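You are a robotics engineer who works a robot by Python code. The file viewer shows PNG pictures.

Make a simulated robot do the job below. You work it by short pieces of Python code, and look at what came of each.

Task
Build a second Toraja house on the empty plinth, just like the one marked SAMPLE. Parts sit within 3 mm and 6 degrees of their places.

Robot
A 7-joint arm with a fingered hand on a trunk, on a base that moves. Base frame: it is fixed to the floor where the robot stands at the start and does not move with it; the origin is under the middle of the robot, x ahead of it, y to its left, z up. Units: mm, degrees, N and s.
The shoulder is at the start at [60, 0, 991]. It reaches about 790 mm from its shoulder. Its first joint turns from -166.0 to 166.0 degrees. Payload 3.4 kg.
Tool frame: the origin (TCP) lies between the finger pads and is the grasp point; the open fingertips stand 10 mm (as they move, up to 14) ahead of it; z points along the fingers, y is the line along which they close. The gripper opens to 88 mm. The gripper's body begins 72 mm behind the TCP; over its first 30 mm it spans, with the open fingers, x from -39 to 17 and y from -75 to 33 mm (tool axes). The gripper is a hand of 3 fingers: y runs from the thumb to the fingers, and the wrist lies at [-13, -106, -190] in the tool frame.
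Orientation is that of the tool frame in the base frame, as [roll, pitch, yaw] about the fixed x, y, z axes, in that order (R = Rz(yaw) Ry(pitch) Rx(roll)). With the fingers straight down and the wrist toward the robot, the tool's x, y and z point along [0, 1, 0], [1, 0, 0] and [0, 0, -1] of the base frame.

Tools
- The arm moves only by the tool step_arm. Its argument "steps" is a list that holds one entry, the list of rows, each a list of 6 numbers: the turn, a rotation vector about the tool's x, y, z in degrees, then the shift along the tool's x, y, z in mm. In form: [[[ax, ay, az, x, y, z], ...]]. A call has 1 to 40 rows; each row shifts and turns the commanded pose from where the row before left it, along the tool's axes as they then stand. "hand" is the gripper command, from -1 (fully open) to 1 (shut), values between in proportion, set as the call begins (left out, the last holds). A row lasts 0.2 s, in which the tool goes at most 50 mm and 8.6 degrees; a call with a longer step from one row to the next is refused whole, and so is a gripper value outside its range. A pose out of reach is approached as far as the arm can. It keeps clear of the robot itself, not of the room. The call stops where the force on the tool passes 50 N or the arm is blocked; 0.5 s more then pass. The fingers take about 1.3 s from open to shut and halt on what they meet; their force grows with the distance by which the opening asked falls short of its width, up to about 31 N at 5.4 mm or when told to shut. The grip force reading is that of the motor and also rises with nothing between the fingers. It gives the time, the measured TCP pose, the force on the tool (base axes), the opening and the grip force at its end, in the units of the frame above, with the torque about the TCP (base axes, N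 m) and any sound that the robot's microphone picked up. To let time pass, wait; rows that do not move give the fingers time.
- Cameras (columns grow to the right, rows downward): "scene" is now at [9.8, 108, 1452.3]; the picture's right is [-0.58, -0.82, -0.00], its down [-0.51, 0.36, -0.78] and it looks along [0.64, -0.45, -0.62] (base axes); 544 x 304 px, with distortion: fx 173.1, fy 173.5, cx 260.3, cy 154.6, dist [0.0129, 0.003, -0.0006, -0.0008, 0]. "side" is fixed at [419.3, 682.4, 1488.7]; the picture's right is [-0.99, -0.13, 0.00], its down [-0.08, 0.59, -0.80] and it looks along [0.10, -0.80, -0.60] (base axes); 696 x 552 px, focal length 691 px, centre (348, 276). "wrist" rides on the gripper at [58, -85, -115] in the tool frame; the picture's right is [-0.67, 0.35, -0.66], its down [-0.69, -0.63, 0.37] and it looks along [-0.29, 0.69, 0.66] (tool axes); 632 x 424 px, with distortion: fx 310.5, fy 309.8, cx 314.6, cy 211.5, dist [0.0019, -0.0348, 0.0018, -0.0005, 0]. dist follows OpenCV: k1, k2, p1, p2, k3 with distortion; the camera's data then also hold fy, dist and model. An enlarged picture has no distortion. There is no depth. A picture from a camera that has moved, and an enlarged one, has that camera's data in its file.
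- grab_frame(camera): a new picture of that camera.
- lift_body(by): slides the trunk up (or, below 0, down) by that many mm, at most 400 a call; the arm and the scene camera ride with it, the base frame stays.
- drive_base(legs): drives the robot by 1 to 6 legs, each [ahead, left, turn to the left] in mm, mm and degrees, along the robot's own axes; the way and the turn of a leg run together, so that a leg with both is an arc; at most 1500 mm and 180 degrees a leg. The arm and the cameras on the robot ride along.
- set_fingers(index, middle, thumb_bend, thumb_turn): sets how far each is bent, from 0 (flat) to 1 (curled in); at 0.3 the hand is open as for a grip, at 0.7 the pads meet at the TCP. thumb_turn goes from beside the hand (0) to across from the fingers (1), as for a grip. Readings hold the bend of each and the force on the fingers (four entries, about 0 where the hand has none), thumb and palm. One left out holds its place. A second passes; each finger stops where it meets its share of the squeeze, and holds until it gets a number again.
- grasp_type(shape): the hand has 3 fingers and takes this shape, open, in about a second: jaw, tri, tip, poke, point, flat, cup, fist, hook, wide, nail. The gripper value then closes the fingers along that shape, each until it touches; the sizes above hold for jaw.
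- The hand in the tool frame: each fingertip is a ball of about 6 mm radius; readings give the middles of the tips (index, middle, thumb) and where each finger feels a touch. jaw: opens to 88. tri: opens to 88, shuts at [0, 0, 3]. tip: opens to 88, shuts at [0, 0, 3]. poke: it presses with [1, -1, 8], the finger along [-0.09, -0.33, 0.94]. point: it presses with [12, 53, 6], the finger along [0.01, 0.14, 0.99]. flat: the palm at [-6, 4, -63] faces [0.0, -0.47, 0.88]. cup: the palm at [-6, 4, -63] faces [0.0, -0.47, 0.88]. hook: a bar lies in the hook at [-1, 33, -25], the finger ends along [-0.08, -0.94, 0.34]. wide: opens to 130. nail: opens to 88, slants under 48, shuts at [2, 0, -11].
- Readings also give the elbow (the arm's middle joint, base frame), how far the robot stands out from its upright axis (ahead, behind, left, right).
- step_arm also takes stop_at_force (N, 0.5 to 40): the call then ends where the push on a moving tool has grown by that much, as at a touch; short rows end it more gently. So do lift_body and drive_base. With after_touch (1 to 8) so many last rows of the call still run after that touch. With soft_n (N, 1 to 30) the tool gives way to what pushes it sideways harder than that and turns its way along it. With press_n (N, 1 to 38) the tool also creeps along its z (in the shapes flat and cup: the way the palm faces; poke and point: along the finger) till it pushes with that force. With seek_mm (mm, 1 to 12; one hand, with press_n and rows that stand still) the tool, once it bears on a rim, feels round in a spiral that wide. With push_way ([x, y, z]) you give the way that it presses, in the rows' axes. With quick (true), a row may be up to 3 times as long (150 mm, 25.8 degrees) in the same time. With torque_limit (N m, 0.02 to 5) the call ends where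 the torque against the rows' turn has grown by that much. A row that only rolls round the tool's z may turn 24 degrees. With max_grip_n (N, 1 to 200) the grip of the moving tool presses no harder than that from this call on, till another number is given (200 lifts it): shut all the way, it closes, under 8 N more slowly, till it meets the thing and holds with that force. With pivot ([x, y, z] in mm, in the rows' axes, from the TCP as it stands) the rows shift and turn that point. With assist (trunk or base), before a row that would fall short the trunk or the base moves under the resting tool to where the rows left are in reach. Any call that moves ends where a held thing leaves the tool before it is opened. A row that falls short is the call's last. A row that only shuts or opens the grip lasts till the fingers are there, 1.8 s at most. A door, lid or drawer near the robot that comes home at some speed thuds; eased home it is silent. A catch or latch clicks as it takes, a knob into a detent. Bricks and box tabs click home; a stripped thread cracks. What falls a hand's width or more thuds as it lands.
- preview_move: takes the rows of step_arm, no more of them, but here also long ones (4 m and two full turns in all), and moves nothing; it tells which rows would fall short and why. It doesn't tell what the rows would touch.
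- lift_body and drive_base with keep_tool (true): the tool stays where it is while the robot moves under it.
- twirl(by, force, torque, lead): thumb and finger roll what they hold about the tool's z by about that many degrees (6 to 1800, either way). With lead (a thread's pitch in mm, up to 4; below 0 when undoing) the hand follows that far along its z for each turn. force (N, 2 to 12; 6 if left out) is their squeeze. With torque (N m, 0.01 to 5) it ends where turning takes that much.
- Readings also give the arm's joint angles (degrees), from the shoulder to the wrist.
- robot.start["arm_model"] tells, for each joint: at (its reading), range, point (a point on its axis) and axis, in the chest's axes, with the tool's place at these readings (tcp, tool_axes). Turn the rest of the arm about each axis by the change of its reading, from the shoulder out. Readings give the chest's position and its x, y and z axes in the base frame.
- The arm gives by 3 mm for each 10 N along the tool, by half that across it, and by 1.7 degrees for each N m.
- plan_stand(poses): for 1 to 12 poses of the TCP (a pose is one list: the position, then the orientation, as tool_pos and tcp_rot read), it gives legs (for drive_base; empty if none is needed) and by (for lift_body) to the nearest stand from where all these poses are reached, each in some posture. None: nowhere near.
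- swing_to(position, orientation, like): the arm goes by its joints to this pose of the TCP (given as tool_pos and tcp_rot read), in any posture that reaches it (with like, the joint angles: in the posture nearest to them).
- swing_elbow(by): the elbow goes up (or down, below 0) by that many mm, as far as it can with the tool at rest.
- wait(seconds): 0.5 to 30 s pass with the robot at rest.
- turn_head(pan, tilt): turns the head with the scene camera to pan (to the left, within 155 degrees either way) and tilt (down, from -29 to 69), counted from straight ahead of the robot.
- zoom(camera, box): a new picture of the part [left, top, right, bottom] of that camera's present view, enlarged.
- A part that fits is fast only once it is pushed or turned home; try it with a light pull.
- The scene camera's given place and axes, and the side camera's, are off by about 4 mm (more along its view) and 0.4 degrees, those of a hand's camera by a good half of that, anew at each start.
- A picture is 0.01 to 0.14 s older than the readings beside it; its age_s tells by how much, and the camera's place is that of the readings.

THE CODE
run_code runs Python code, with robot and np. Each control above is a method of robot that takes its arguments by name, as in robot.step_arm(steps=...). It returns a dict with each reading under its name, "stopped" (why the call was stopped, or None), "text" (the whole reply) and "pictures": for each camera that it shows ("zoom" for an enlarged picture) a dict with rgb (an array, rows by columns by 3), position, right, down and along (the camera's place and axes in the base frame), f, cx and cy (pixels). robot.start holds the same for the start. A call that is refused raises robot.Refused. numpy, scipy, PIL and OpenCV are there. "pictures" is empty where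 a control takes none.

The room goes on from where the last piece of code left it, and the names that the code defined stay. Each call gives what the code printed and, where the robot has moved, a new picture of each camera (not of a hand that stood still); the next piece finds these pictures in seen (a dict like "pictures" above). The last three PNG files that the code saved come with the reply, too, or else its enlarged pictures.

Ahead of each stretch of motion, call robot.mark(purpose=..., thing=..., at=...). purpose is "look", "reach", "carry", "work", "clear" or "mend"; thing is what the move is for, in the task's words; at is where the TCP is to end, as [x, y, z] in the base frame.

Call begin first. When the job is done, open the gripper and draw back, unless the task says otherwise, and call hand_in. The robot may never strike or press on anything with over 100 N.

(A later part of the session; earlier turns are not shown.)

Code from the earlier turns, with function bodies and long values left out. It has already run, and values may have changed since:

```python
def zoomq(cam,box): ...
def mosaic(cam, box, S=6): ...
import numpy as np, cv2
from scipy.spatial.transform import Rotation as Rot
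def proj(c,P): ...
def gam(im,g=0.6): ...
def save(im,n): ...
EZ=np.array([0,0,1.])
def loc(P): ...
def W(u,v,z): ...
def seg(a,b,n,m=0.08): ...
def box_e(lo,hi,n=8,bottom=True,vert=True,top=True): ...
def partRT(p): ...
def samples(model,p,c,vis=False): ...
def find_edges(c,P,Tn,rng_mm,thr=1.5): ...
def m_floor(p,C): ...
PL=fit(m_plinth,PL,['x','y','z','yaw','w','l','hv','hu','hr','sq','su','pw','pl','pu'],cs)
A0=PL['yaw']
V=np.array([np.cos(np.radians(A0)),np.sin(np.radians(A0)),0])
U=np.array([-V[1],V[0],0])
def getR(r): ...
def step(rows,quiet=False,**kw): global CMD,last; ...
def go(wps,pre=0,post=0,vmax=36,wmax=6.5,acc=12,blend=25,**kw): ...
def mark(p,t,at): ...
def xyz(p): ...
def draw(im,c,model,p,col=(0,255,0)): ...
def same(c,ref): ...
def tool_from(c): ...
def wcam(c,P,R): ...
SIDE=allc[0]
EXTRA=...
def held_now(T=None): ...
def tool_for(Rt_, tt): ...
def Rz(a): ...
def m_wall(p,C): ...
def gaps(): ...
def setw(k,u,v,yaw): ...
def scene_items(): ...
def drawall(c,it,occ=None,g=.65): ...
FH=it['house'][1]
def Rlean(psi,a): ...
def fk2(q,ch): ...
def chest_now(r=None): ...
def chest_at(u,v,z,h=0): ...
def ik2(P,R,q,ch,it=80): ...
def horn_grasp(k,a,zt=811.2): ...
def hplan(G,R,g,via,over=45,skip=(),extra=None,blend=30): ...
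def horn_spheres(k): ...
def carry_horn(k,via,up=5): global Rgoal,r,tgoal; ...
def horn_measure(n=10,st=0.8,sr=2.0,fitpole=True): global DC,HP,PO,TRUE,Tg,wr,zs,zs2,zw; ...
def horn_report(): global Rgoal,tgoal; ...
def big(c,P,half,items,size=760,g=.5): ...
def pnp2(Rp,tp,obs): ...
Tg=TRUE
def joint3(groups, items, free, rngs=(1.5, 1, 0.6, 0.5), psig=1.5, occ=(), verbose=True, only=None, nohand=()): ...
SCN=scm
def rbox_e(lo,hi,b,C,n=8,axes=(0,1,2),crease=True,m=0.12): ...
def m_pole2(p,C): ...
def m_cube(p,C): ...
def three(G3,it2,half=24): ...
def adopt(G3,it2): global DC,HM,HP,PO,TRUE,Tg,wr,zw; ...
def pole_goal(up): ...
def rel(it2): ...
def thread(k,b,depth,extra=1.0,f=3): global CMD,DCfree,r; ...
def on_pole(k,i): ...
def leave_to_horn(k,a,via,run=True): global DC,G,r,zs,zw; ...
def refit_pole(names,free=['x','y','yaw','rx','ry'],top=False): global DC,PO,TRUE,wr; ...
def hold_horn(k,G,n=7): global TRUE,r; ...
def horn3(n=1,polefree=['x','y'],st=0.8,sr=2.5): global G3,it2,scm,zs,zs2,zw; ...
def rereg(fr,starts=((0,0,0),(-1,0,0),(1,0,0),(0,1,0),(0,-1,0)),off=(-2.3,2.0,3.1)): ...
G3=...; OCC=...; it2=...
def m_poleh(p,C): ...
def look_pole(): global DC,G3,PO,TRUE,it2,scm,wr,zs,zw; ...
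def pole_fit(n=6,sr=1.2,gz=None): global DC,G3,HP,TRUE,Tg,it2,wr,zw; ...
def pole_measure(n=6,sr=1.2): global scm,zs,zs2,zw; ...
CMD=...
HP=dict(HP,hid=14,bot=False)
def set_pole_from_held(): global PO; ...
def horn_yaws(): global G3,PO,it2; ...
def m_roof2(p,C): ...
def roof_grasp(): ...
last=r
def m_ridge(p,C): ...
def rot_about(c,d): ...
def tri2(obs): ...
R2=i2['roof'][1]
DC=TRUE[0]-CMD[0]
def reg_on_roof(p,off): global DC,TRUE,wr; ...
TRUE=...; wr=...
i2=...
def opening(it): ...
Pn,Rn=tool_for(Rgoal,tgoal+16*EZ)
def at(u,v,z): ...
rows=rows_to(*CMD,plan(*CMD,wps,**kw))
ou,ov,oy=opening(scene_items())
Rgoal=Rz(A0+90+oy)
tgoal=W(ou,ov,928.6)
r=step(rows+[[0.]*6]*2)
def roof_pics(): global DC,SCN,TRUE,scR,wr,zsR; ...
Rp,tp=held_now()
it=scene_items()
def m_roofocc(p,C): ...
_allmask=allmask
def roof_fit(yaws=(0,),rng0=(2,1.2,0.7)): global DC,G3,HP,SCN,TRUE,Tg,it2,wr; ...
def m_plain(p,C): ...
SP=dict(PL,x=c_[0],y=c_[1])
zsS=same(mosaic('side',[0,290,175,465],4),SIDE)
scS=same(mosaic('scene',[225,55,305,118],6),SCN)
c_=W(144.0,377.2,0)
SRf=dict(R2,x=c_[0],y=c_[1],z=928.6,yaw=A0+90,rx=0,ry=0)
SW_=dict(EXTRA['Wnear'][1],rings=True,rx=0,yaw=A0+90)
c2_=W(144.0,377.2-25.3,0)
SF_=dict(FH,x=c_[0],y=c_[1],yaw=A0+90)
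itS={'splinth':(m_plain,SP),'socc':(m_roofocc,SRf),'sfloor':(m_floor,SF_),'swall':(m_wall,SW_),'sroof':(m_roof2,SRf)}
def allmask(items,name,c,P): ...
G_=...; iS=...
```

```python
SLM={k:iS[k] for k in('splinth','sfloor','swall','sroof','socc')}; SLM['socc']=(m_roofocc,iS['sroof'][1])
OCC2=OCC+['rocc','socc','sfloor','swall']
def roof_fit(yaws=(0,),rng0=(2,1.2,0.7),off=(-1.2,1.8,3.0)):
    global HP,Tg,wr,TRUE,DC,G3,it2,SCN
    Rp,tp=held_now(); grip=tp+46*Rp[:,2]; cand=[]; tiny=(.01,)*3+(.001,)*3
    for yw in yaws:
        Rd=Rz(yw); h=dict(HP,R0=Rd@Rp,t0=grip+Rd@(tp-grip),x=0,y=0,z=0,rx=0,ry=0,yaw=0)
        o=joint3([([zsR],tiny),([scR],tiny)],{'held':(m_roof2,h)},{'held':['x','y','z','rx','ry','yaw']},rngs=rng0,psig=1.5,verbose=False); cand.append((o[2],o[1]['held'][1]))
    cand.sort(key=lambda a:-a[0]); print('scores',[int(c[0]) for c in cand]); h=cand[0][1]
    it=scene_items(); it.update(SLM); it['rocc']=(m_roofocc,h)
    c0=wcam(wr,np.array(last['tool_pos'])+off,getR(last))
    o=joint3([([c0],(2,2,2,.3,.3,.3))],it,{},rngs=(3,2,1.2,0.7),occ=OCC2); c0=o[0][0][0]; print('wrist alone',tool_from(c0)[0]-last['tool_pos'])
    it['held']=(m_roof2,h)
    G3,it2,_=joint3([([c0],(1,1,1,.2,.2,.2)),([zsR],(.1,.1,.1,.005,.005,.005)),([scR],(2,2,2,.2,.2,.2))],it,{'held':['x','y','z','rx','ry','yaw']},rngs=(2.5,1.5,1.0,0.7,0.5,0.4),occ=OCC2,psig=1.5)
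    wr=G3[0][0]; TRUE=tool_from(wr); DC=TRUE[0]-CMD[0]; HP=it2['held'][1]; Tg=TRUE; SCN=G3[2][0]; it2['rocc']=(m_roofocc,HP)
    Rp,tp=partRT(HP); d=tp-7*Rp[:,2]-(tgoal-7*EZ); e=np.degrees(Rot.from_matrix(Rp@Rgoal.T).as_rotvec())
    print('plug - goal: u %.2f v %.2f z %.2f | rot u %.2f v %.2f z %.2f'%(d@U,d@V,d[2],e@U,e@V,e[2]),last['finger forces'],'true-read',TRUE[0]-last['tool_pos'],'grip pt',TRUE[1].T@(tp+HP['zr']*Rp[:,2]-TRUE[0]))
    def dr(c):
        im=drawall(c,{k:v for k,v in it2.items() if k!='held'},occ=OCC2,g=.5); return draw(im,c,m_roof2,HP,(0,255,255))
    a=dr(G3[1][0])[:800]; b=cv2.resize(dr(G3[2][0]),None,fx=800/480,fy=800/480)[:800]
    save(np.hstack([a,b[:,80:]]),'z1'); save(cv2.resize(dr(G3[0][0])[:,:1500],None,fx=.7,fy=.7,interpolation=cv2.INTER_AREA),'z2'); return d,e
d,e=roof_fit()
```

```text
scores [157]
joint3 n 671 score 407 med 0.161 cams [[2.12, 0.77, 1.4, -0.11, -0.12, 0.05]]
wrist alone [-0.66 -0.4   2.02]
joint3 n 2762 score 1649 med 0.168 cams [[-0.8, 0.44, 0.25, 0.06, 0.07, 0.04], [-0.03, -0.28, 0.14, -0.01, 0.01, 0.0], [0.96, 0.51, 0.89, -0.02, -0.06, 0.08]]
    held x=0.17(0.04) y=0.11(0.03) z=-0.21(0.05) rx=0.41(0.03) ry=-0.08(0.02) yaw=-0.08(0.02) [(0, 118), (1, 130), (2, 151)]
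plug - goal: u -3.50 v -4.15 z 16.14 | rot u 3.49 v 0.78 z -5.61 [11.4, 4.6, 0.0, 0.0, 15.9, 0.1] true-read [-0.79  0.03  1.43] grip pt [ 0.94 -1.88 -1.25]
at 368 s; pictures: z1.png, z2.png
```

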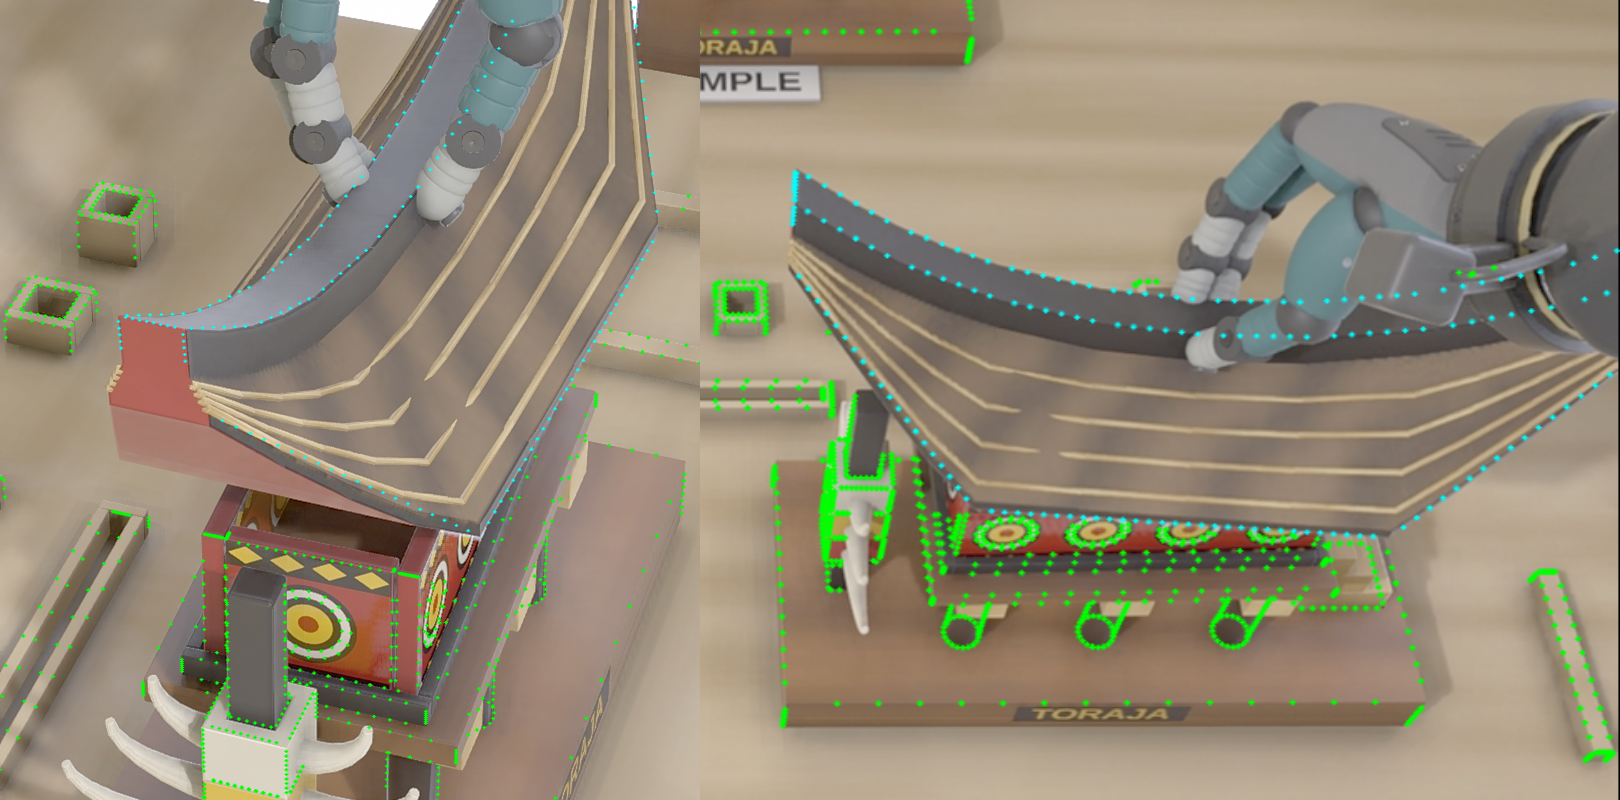

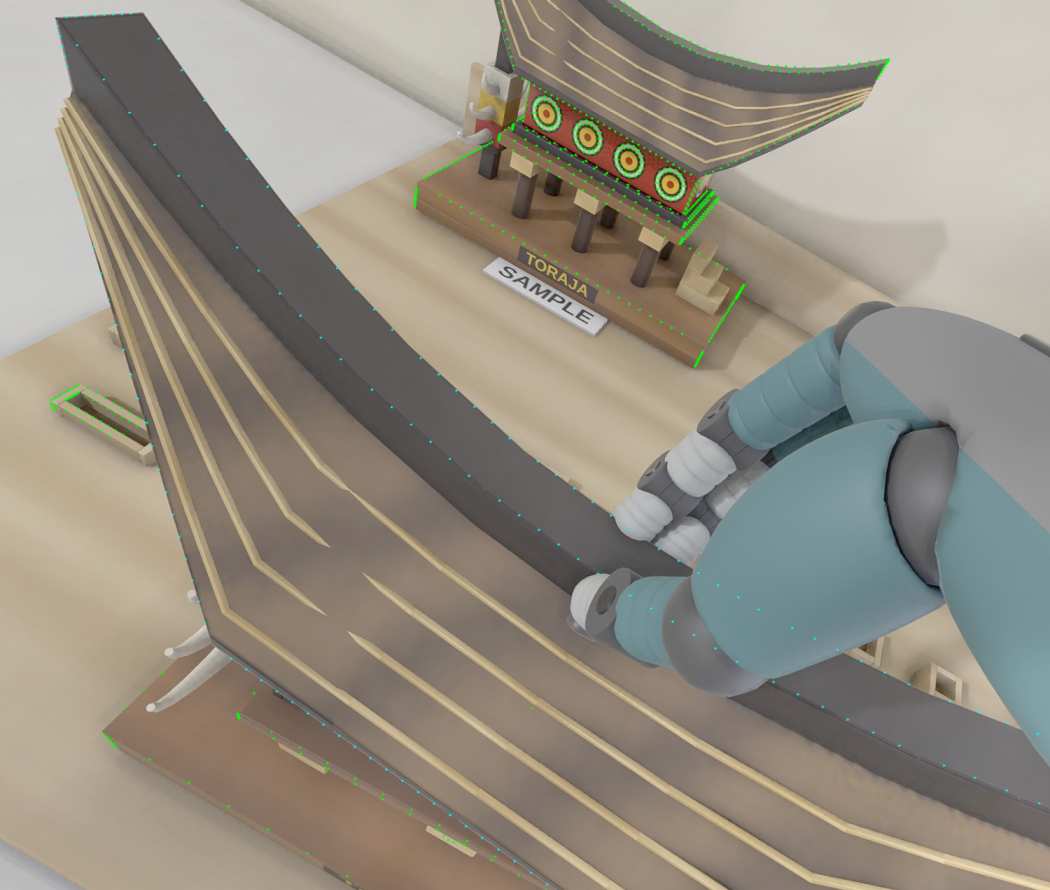

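```python
Pn,Rn=tool_for(Rgoal,tgoal+10.3*EZ)
r=go([(Pn,Rn)],vmax=3,acc=1.5,wmax=1.3,post=1); print(r['fingertips'],r['finger forces'])
def roof_pics():
    global wr,TRUE,zsR,scR
    w_=mosaic('wrist',[0,0,632,424],3); wr=wcam(w_,CMD[0]+DC,getR(last)); TRUE=tool_from(wr)
    zsR=same(mosaic('side',[285,215,425,425],5),SIDE); scR=same(mosaic('scene',[255,105,355,185],6),SCN)
OFF=np.array([-0.8,0.3,1.8])
roof_pics(); d,e=roof_fit((0,-1,1),off=OFF)
```

```text
t 369.8 pos [490.1, -26.6, 987.3] loc [  0.57   1.53 987.3 ] rot [176.1, -22.3, 87.4] F [0.2, 0.4, -1.1] gap 10.7 grip 17.6 stop: None err [-2.8   0.82  1.08] [ 0.32 -0.11  0.21]
   > touch: [[7.3, 6.4, 3.1], [-10.3, 7.4, 3.1], [-1.2, -9.0, 1.0]]
   > joints allow a turn about the tool's z of: [200.0, -190.0]
[[6.5, 8.5, 2.4], [-9.7, 10.9, 3.3], [-1.6, -13.5, 2.4]] [10.4, 6.3, 0.1, 0.0, 16.8, 0.0]
scores [48, 48, 47]
joint3 n 625 score 384 med 0.154 cams [[-0.09, -0.88, 0.73, -0.03, -0.01, 0.14]]
wrist alone [0.18 0.78 1.76]
joint3 n 2220 score 1286 med 0.171 cams [[0.09, -0.08, -0.01, -0.01, -0.01, -0.0], [-0.08, -0.1, 0.18, -0.0, 0.01, 0.01], [0.45, -0.21, -0.18, -0.02, -0.03, -0.0]]
    held x=-0.18(0.09) y=-0.86(0.05) z=-3.59(0.12) rx=0.35(0.05) ry=-0.62(0.05) yaw=0.71(0.03) [(0, 33), (1, 56), (2, 72)]
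plug - goal: u 0.01 v 0.58 z 6.72 | rot u 0.60 v 0.69 z 1.84 [10.4, 6.3, 0.1, 0.0, 16.8, 0.0] true-read [0.22 0.75 1.83] grip pt [-1.63 -0.96  1.77]
at 370 s; pictures: scene, wrist, side, z1.png, z2.png
```

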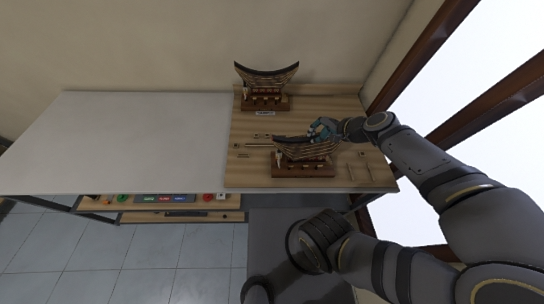

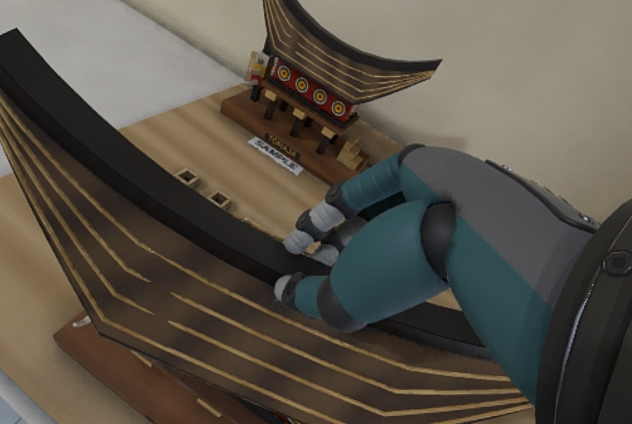

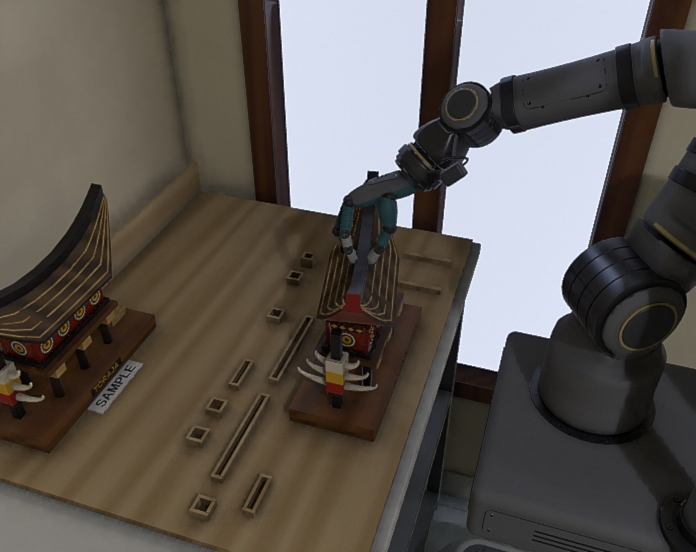

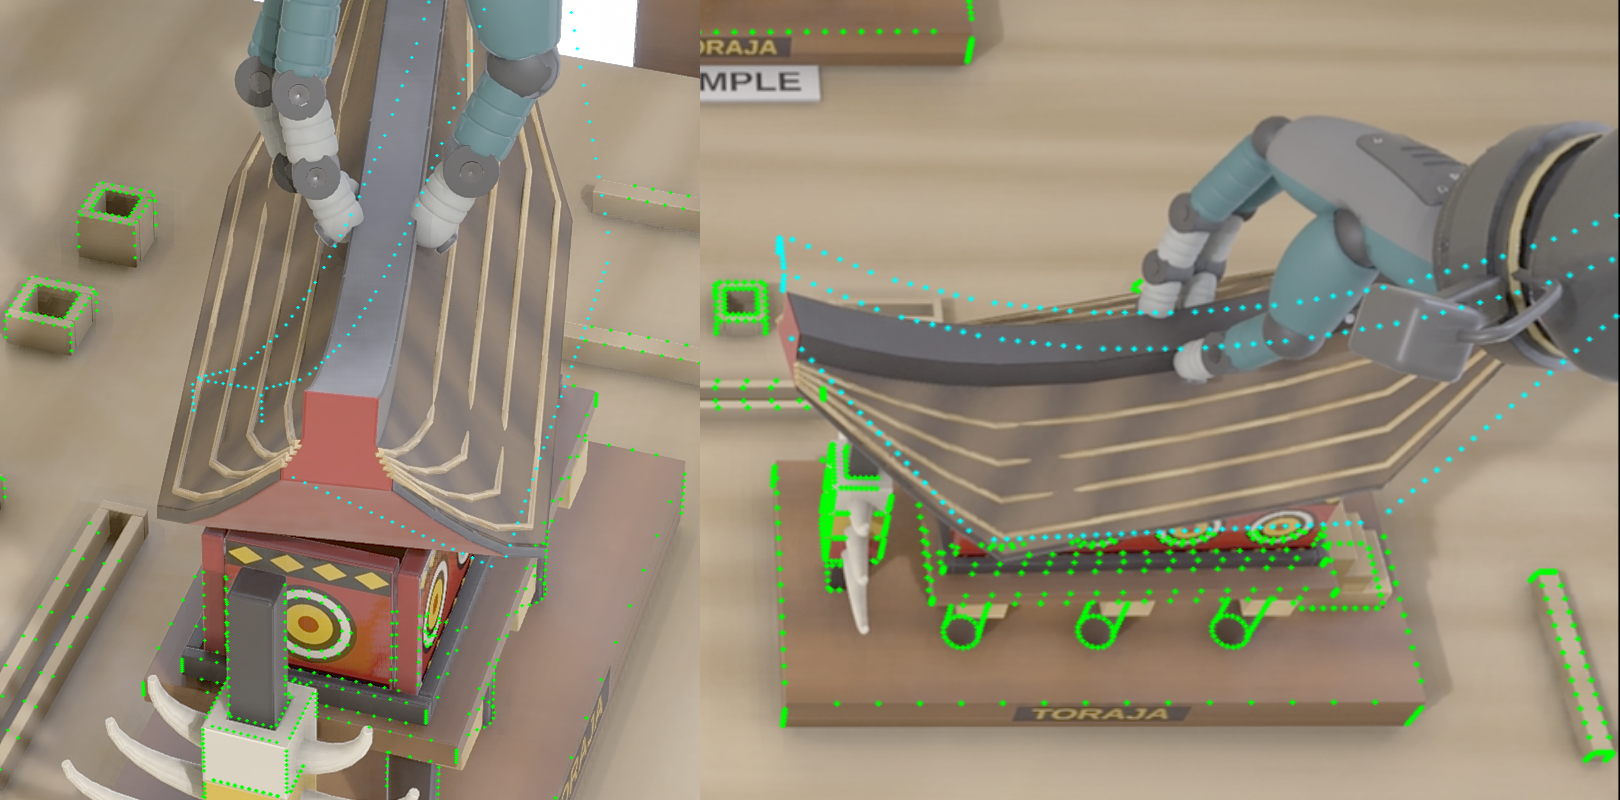

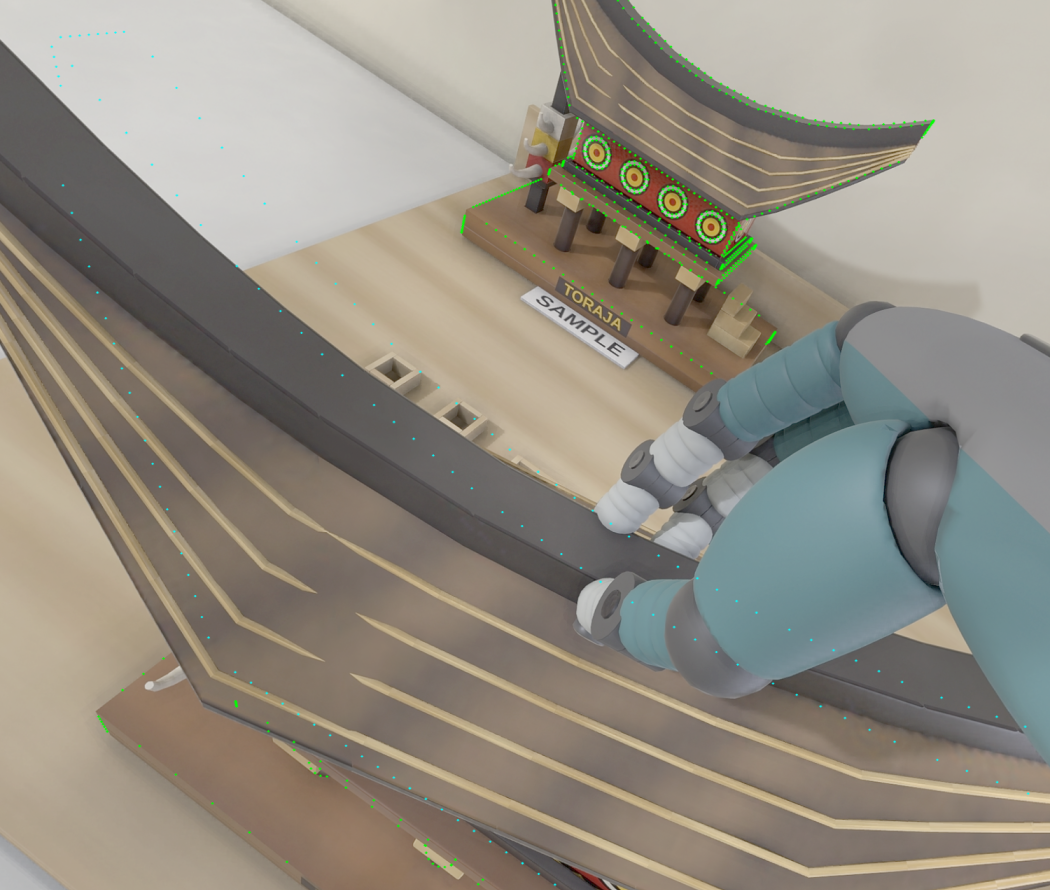

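```python
HP=dict(HP,R0=Rgoal,t0=tgoal+10.3*EZ,x=0,y=0,z=0,rx=0,ry=0,yaw=0); Tg=TRUE; OFF=np.array([0,0.6,1.8])
d,e=roof_fit((8,9,10,11,12),(3,2,1.2,0.7),off=OFF)
Rp,tp=partRT(HP); print([loc(tp+Rp@np.array([sx*60.5,sy*21.7,-7])).round(1) for sx in(-1,1) for sy in(-1,1)]); print(last['ft_torque'],last['force'])
```

```text
scores [176, 175, 174, 174, 173]
joint3 n 660 score 409 med 0.150 cams [[-0.04, -0.3, 0.16, -0.04, -0.02, 0.14]]
wrist alone [0.2  0.82 1.79]
joint3 n 2466 score 1497 med 0.158 cams [[-0.2, 0.52, 0.16, 0.06, 0.03, -0.02], [-0.07, -0.12, 0.17, -0.01, 0.0, 0.0], [0.21, 0.02, -0.03, -0.0, -0.01, -0.01]]
    held x=0.23(0.05) y=-1.40(0.02) z=0.15(0.05) rx=-1.80(0.02) ry=-0.06(0.02) yaw=1.82(0.01) [(0, 85), (1, 143), (2, 131)]
plug - goal: u 0.54 v 1.55 z 10.45 | rot u -1.78 v 0.28 z 10.81 [10.4, 6.3, 0.1, 0.0, 16.8, 0.0] true-read [0.08 0.74 1.39] grip pt [ 0.87 -1.89 -1.77]
[array([-52.8,  35.3, 932.7]), array([-62.1,  -7.1, 931.3]), array([ 65.4,   9.5, 932.8]), array([ 56.1, -32.8, 931.4])]
[-0.01, 0.01, -0.01] [0.2, 0.4, -1.1]
at 370 s; pictures: z1.png, z2.png
```

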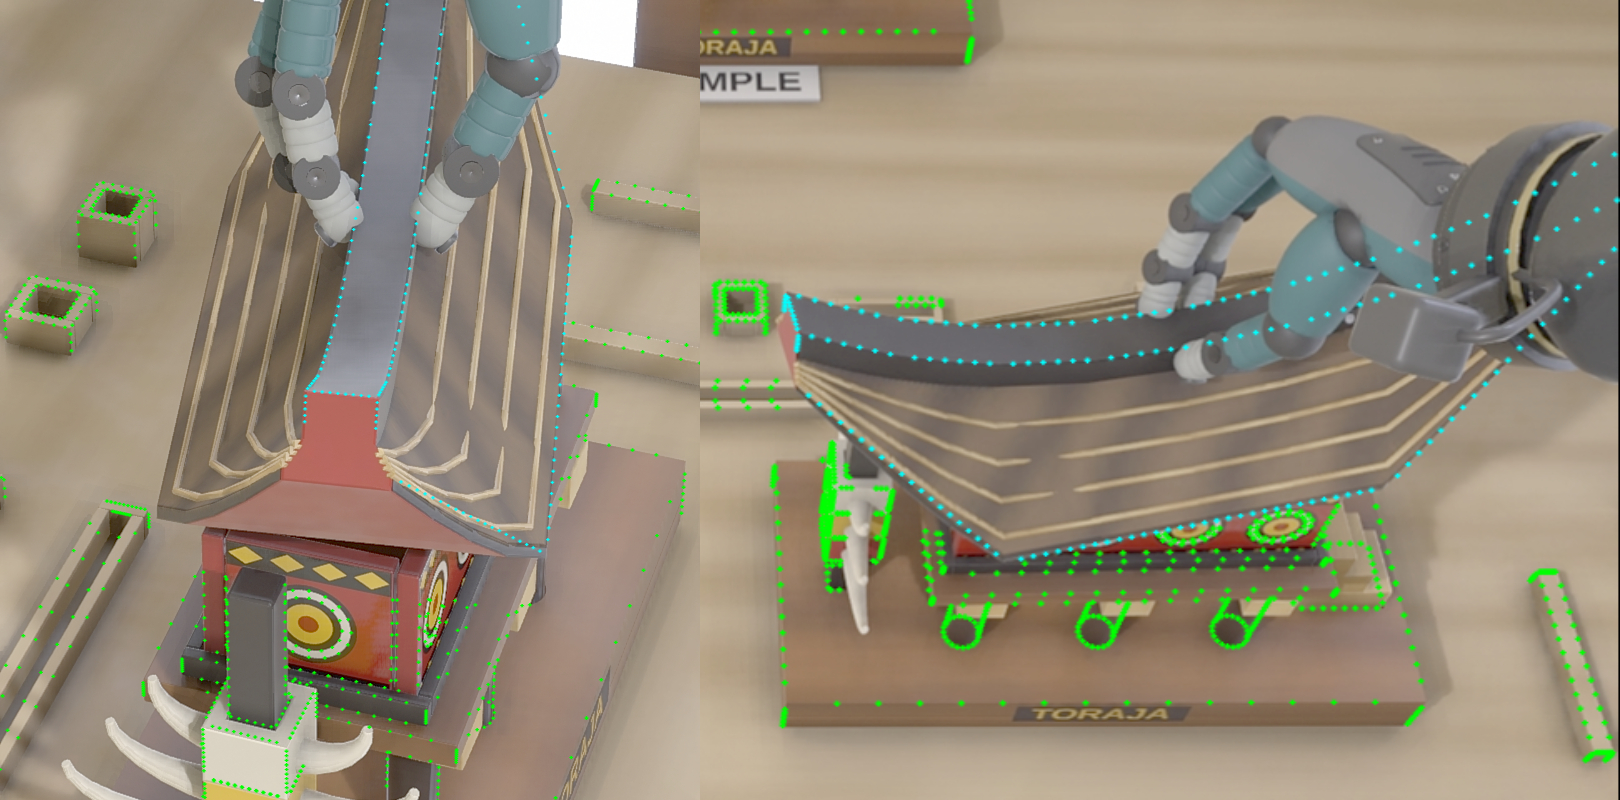

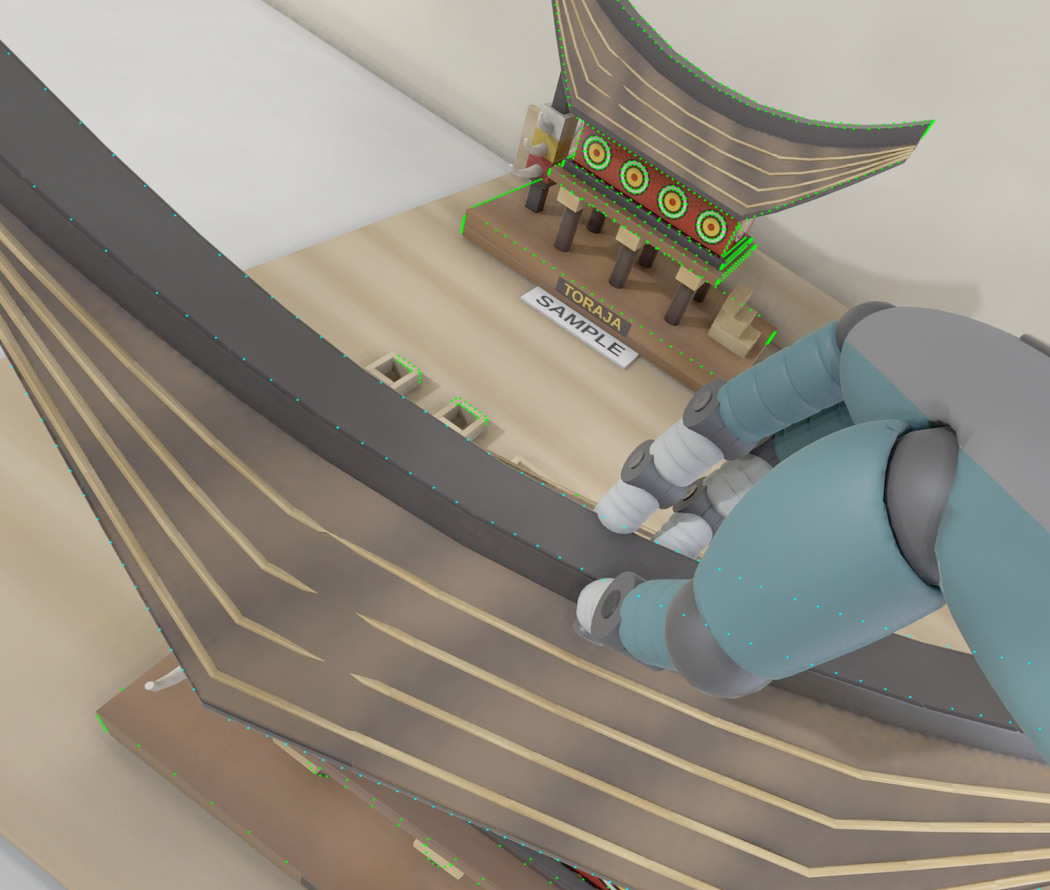

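```python
def quick_yaw():
    c=same(zoomq('side',[300,255,415,346]),SIDE); best=[]
    Rp,tp=partRT(HP); piv=TRUE[0]+3*TRUE[1][:,2]
    for a in np.arange(-14,14.1,0.5):
        Rd=Rot.from_rotvec(-np.radians(a)*TRUE[1][:,2]).as_matrix(); h=dict(HP,R0=Rd@Rp,t0=piv+Rd@(tp-piv),x=0,y=0,z=0,rx=0,ry=0,yaw=0)
        P,Tn,v=samples(m_roof2,h,c,True); m,nv,ok,ppm=find_edges(c,P,Tn,1.0,thr=2.0); e=((proj(c,P)-m)*nv).sum(1)/ppm; best.append(((np.exp(-0.5*(e/0.5)**2)*ok).sum(),a))
    best.sort(reverse=True); print([(round(s),a) for s,a in best[:3]]); return c
c1=quick_yaw()
r=robot.wait(seconds=0.7); print(r['t'],r['force'],r['fingertips'],r['finger forces'],r['finger_force']); c2=quick_yaw()
save(np.hstack([gam(c1['rgb']),gam(c2['rgb'])]),'z1'); last=r
```

```text
[(96, np.float64(0.0)), (66, np.float64(-0.5)), (57, np.float64(-1.0))]
370.5 [0.5, 0.1, -1.7] [[5.6, 9.8, 2.6], [-10.0, 10.2, 2.4], [0.5, -13.3, 1.6]] [11.4, 4.0, 0.0, 0.1, 15.4, 0.1] 18.0
[(57, np.float64(-10.0)), (56, np.float64(-8.0)), (53, np.float64(-7.5))]
at 370 s; pictures: scene, wrist, side, z1.png
```

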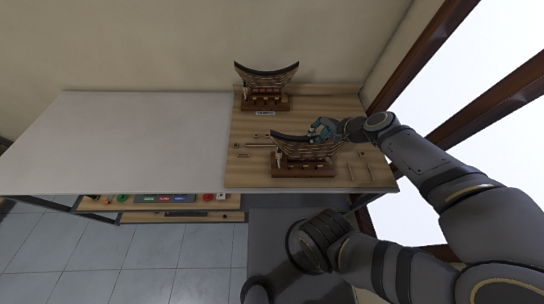

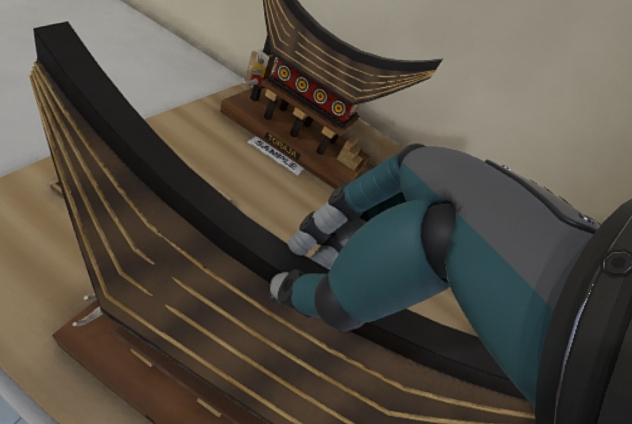

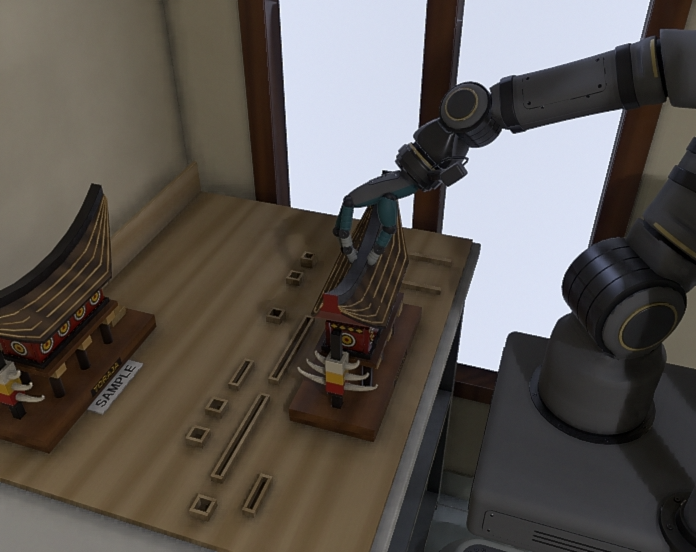

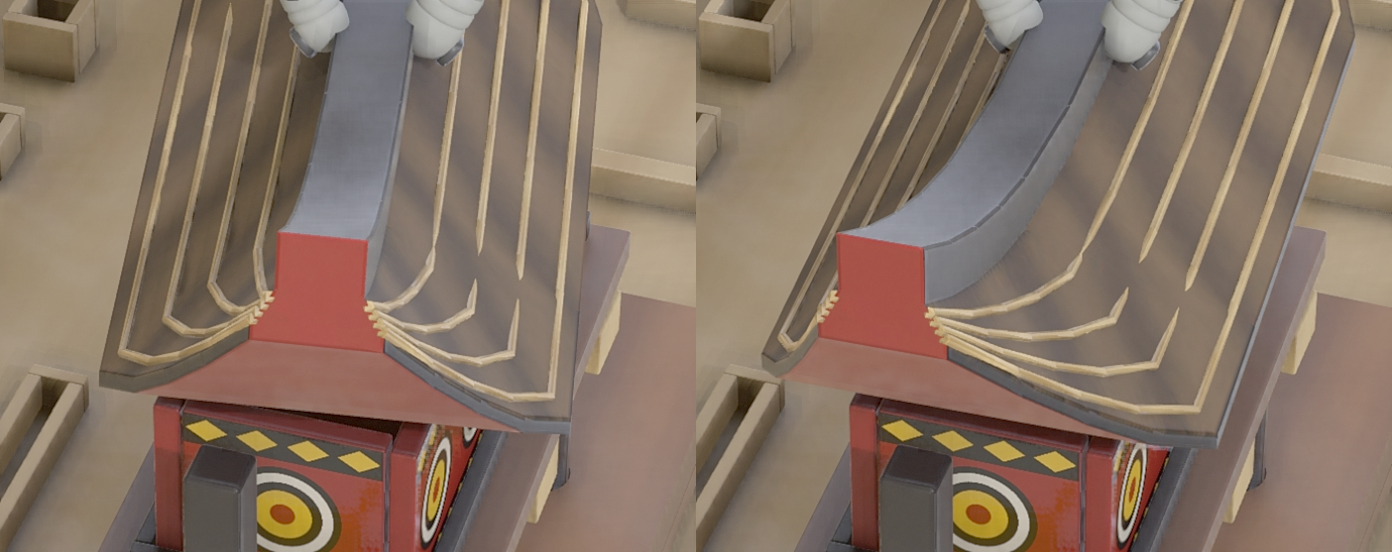

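```python
def tipx():
    p=robot.grab_frame(camera='wrist')['pictures']['wrist']; im=p['rgb'].astype(float).mean(2)[:70,:130]
    ys,xs=np.nonzero(cv2.GaussianBlur(im,(0,0),0.7)<70)
    if len(ys)==0: return None
    k=np.argmax(xs*0.55-ys*1.0); return int(xs[k]),int(ys[k])
print('now',tipx()); ser=[]
for dt in (0.5,0.5,0.5,0.5,0.5,0.5):
    r=robot.wait(seconds=dt); last=r; print(r['t'],tipx(),r['force'],r['finger forces'],r['finger_force'],r['fingertips'])
```

```text
now (67, 22)
371.0 (75, 22) [1.1, -0.7, -2.2] [11.0, 3.6, 0.0, 0.0, 14.6, 0.1] 17.7 [[4.3, 11.7, 4.6], [-9.0, 10.3, 2.1], [2.0, -12.4, 2.2]]
371.5 (25, 21) [0.2, -0.2, -3.0] [11.3, 5.0, 0.1, 0.0, 16.3, 0.1] 18.1 [[7.9, 9.7, 4.5], [-7.9, 11.1, 3.3], [1.5, -13.4, 1.5]]
372.0 (23, 23) [-0.4, -0.7, -1.9] [11.2, 5.1, 0.0, 0.0, 16.1, 0.1] 17.7 [[7.9, 9.7, 4.5], [-7.9, 11.1, 3.3], [0.0, -13.4, 1.9]]
372.5 (23, 23) [0.6, 0.2, -1.5] [11.2, 5.2, 0.0, 0.1, 16.4, 0.0] 17.9 [[7.9, 9.7, 4.5], [-7.9, 11.1, 3.3], [0.0, -13.4, 1.9]]
373.0 (31, 18) [-0.3, 0.2, -1.9] [11.7, 4.4, 0.0, 0.0, 16.1, 0.0] 17.6 [[7.9, 9.7, 4.5], [-7.9, 11.1, 3.3], [1.4, -13.6, 1.9]]
373.5 (31, 18) [-0.1, -0.1, -1.9] [11.8, 4.5, 0.0, 0.0, 16.0, 0.1] 18.2 [[7.9, 9.7, 4.5], [-7.9, 11.1, 3.3], [1.4, -13.6, 1.9]]
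at 374 s; pictures: scene, wrist, side
```

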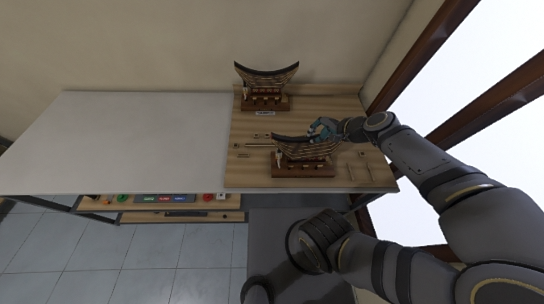

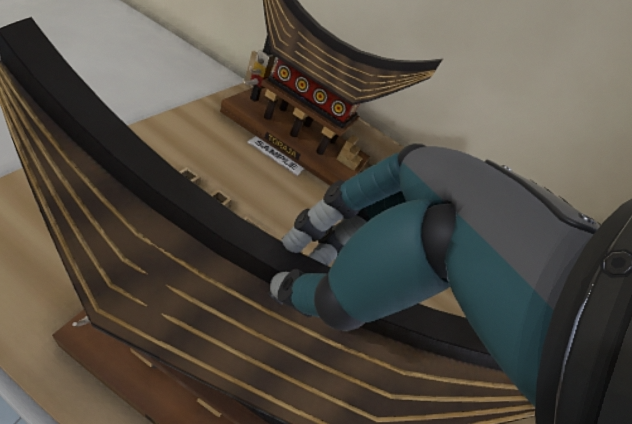

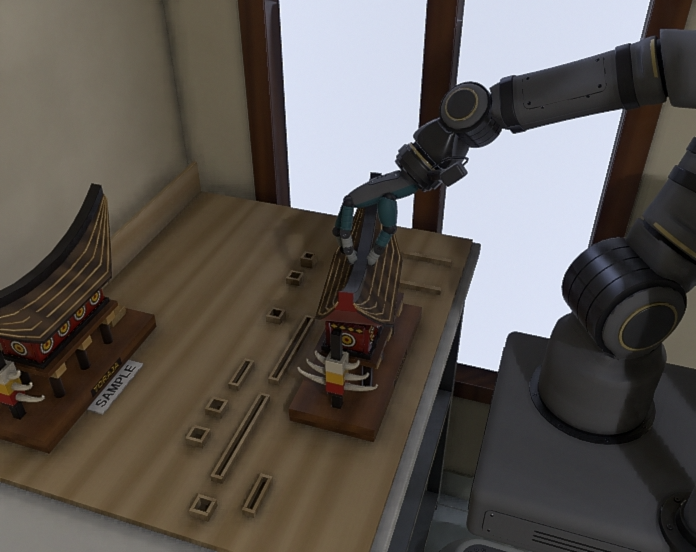

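```python
def roof_meas(tip=None,tip0=None):
    global HP,Tg
    roof_pics(); Rp,tp=held_now(); piv=TRUE[0]+3*TRUE[1][:,2]; best=[]; tiny=(.01,)*3+(.001,)*3
    for a in np.arange(-14,14.1,1.0):
        Rd=Rot.from_rotvec(-np.radians(a)*TRUE[1][:,2]).as_matrix(); h=dict(HP,R0=Rd@Rp,t0=piv+Rd@(tp-piv),x=0,y=0,z=0,rx=0,ry=0,yaw=0); s=0
        for c in (zsR,scR):
            P,Tn,v=samples(m_roof2,h,c,True); m,nv,ok,ppm=find_edges(c,P,Tn,2.0,thr=2.0); e=((proj(c,P)-m)*nv).sum(1)/ppm; s+=(np.exp(-0.5*(e/1.0)**2)*ok).sum()
        best.append((s,a,h))
    best.sort(key=lambda b:-b[0]); out=[]
    for s,a,h in best[:6]:
        o=joint3([([zsR],tiny),([scR],tiny)],{'held':(m_roof2,h)},{'held':['x','y','z','rx','ry','yaw']},rngs=(3,2,1.2,0.7),psig=2,verbose=False); out.append((o[2],a,o[1]['held'][1]))
    out.sort(key=lambda b:-b[0]); print([(int(s),a) for s,a,_ in out]); HP=out[0][2]; Tg=TRUE
    return roof_fit((0,),(1.2,0.7),off=OFF)
d,e=roof_meas(); print(tipx())
```

```text
[(171, np.float64(-1.0)), (168, np.float64(-3.0)), (167, np.float64(-4.0)), (166, np.float64(-5.0)), (164, np.float64(-2.0)), (73, np.float64(0.0))]
scores [172]
joint3 n 620 score 389 med 0.145 cams [[0.34, 0.05, 0.11, 0.06, -0.09, 0.26]]
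wrist alone [0.17 0.66 1.8 ]
joint3 n 2396 score 1452 med 0.161 cams [[0.38, 1.07, 0.38, 0.12, -0.01, -0.08], [-0.03, -0.13, 0.09, -0.01, 0.01, 0.01], [-0.04, -0.25, 0.07, -0.02, 0.0, 0.01]]
    held x=0.48(0.05) y=0.03(0.02) z=-0.59(0.06) rx=0.19(0.02) ry=-0.27(0.02) yaw=-0.10(0.01) [(0, 92), (1, 137), (2, 137)]
plug - goal: u 2.52 v -0.57 z 10.24 | rot u 0.10 v 0.85 z 8.18 [11.8, 4.5, 0.0, 0.0, 16.0, 0.1] true-read [ 0.11 -0.04  1.16] grip pt [ 3.22 -1.94 -0.96]
(31, 18)
at 374 s; pictures: z1.png, z2.png
```

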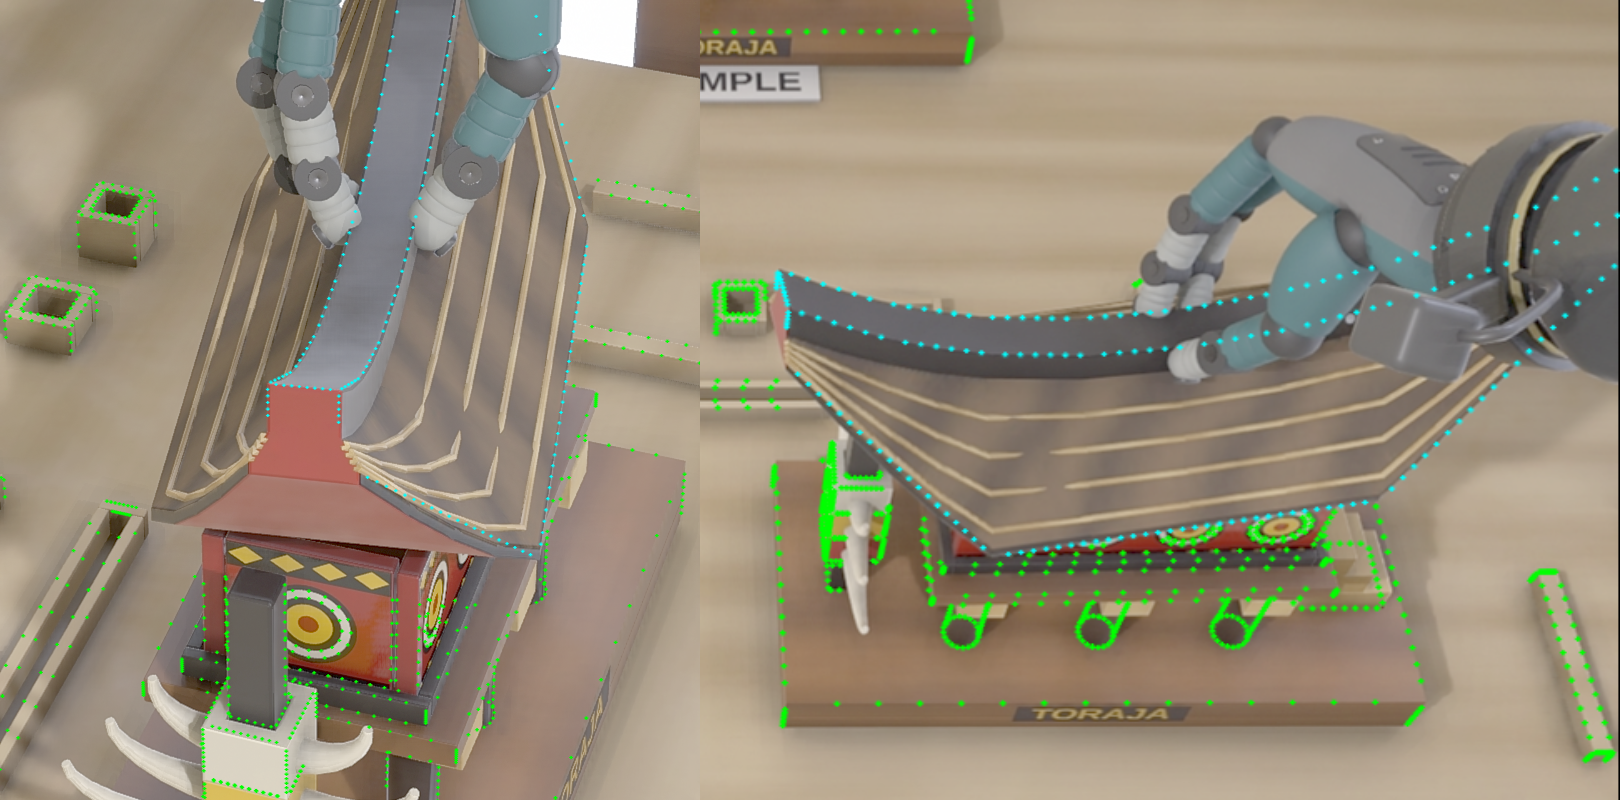

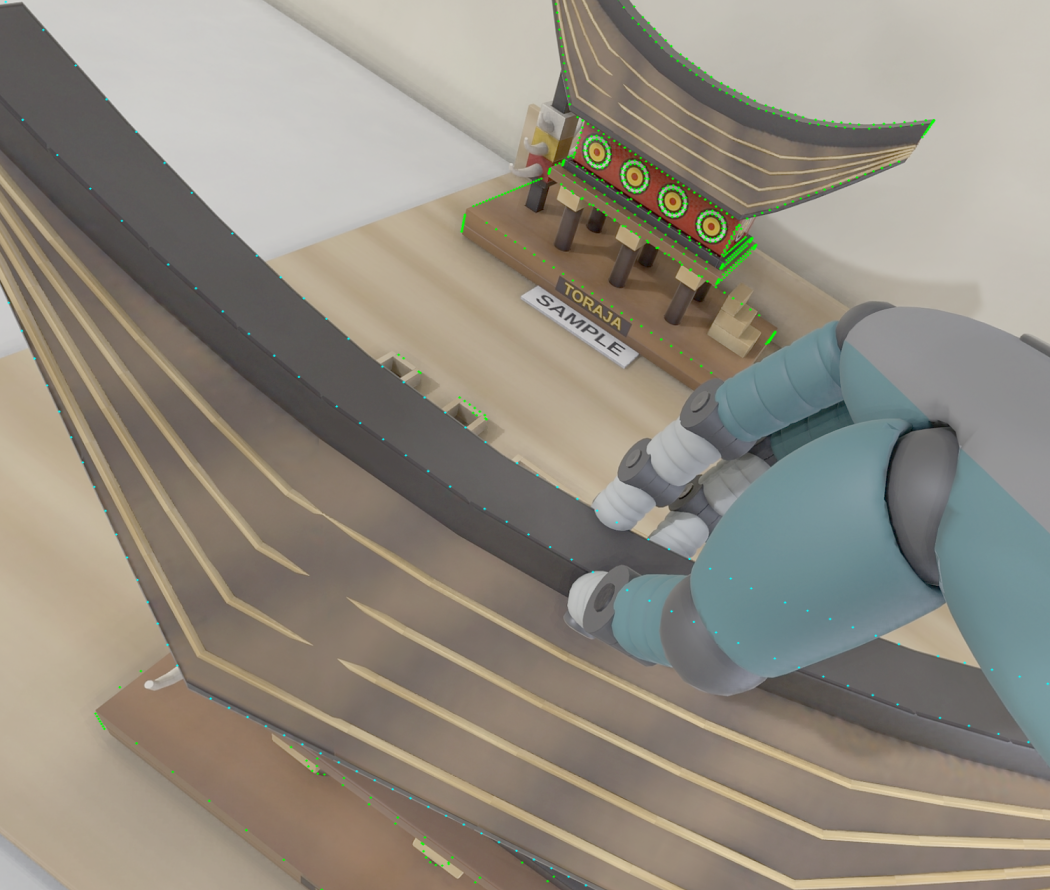

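```python
Pn,Rn=tool_for(Rgoal,tgoal+9.2*EZ)
r=go([(Pn,Rn)],vmax=3,acc=1.0,wmax=1.3); print(r['fingertips'],r['finger forces'],tipx())
d,e=roof_meas()
```

```text
t 375.7 pos [490.4, -29.4, 985.8] loc [ -2.11   2.37 985.8 ] rot [176.0, -21.2, 79.6] F [0.2, -0.3, -2.7] gap 10.2 grip 17.8 stop: None err [-2.15  0.01  0.58] [ 0.04 -0.16  0.56]
   > touch: [[5.2, 7.1, 3.0], [-9.2, 5.6, 1.8], [0.1, -9.2, 1.8]]
   > joints allow a turn about the tool's z of: [190.0, -200.0]
[[4.5, 9.9, 4.1], [-9.3, 10.0, 2.3], [1.4, -13.6, 1.9]] [12.7, 3.8, 0.0, 0.0, 16.3, 0.0] (67, 15)
[(179, np.float64(-5.0)), (179, np.float64(-4.0)), (177, np.float64(-7.0)), (174, np.float64(-3.0)), (160, np.float64(-8.0)), (159, np.float64(-6.0))]
scores [178]
joint3 n 718 score 434 med 0.162 cams [[-0.18, -0.33, -1.15, -0.04, -0.04, 0.06]]
wrist alone [-0.73  1.17  2.62]
joint3 n 2572 score 1549 med 0.164 cams [[-0.06, 0.09, 0.02, 0.01, 0.01, 0.0], [-0.07, -0.12, 0.07, -0.0, 0.01, 0.01], [-0.07, 0.52, -0.04, 0.03, -0.0, -0.01]]
    held x=0.19(0.04) y=0.50(0.03) z=0.11(0.05) rx=0.27(0.03) ry=-0.03(0.02) yaw=-0.00(0.01) [(0, 114), (1, 132), (2, 143)]
plug - goal: u -0.25 v -0.29 z 8.27 | rot u 1.14 v -0.03 z -5.37 [12.7, 3.8, 0.0, 0.0, 16.3, 0.0] true-read [-0.76  1.19  2.55] grip pt [ 1.82 -0.85  0.63]
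at 376 s; pictures: scene, wrist, side, z1.png, z2.png
```

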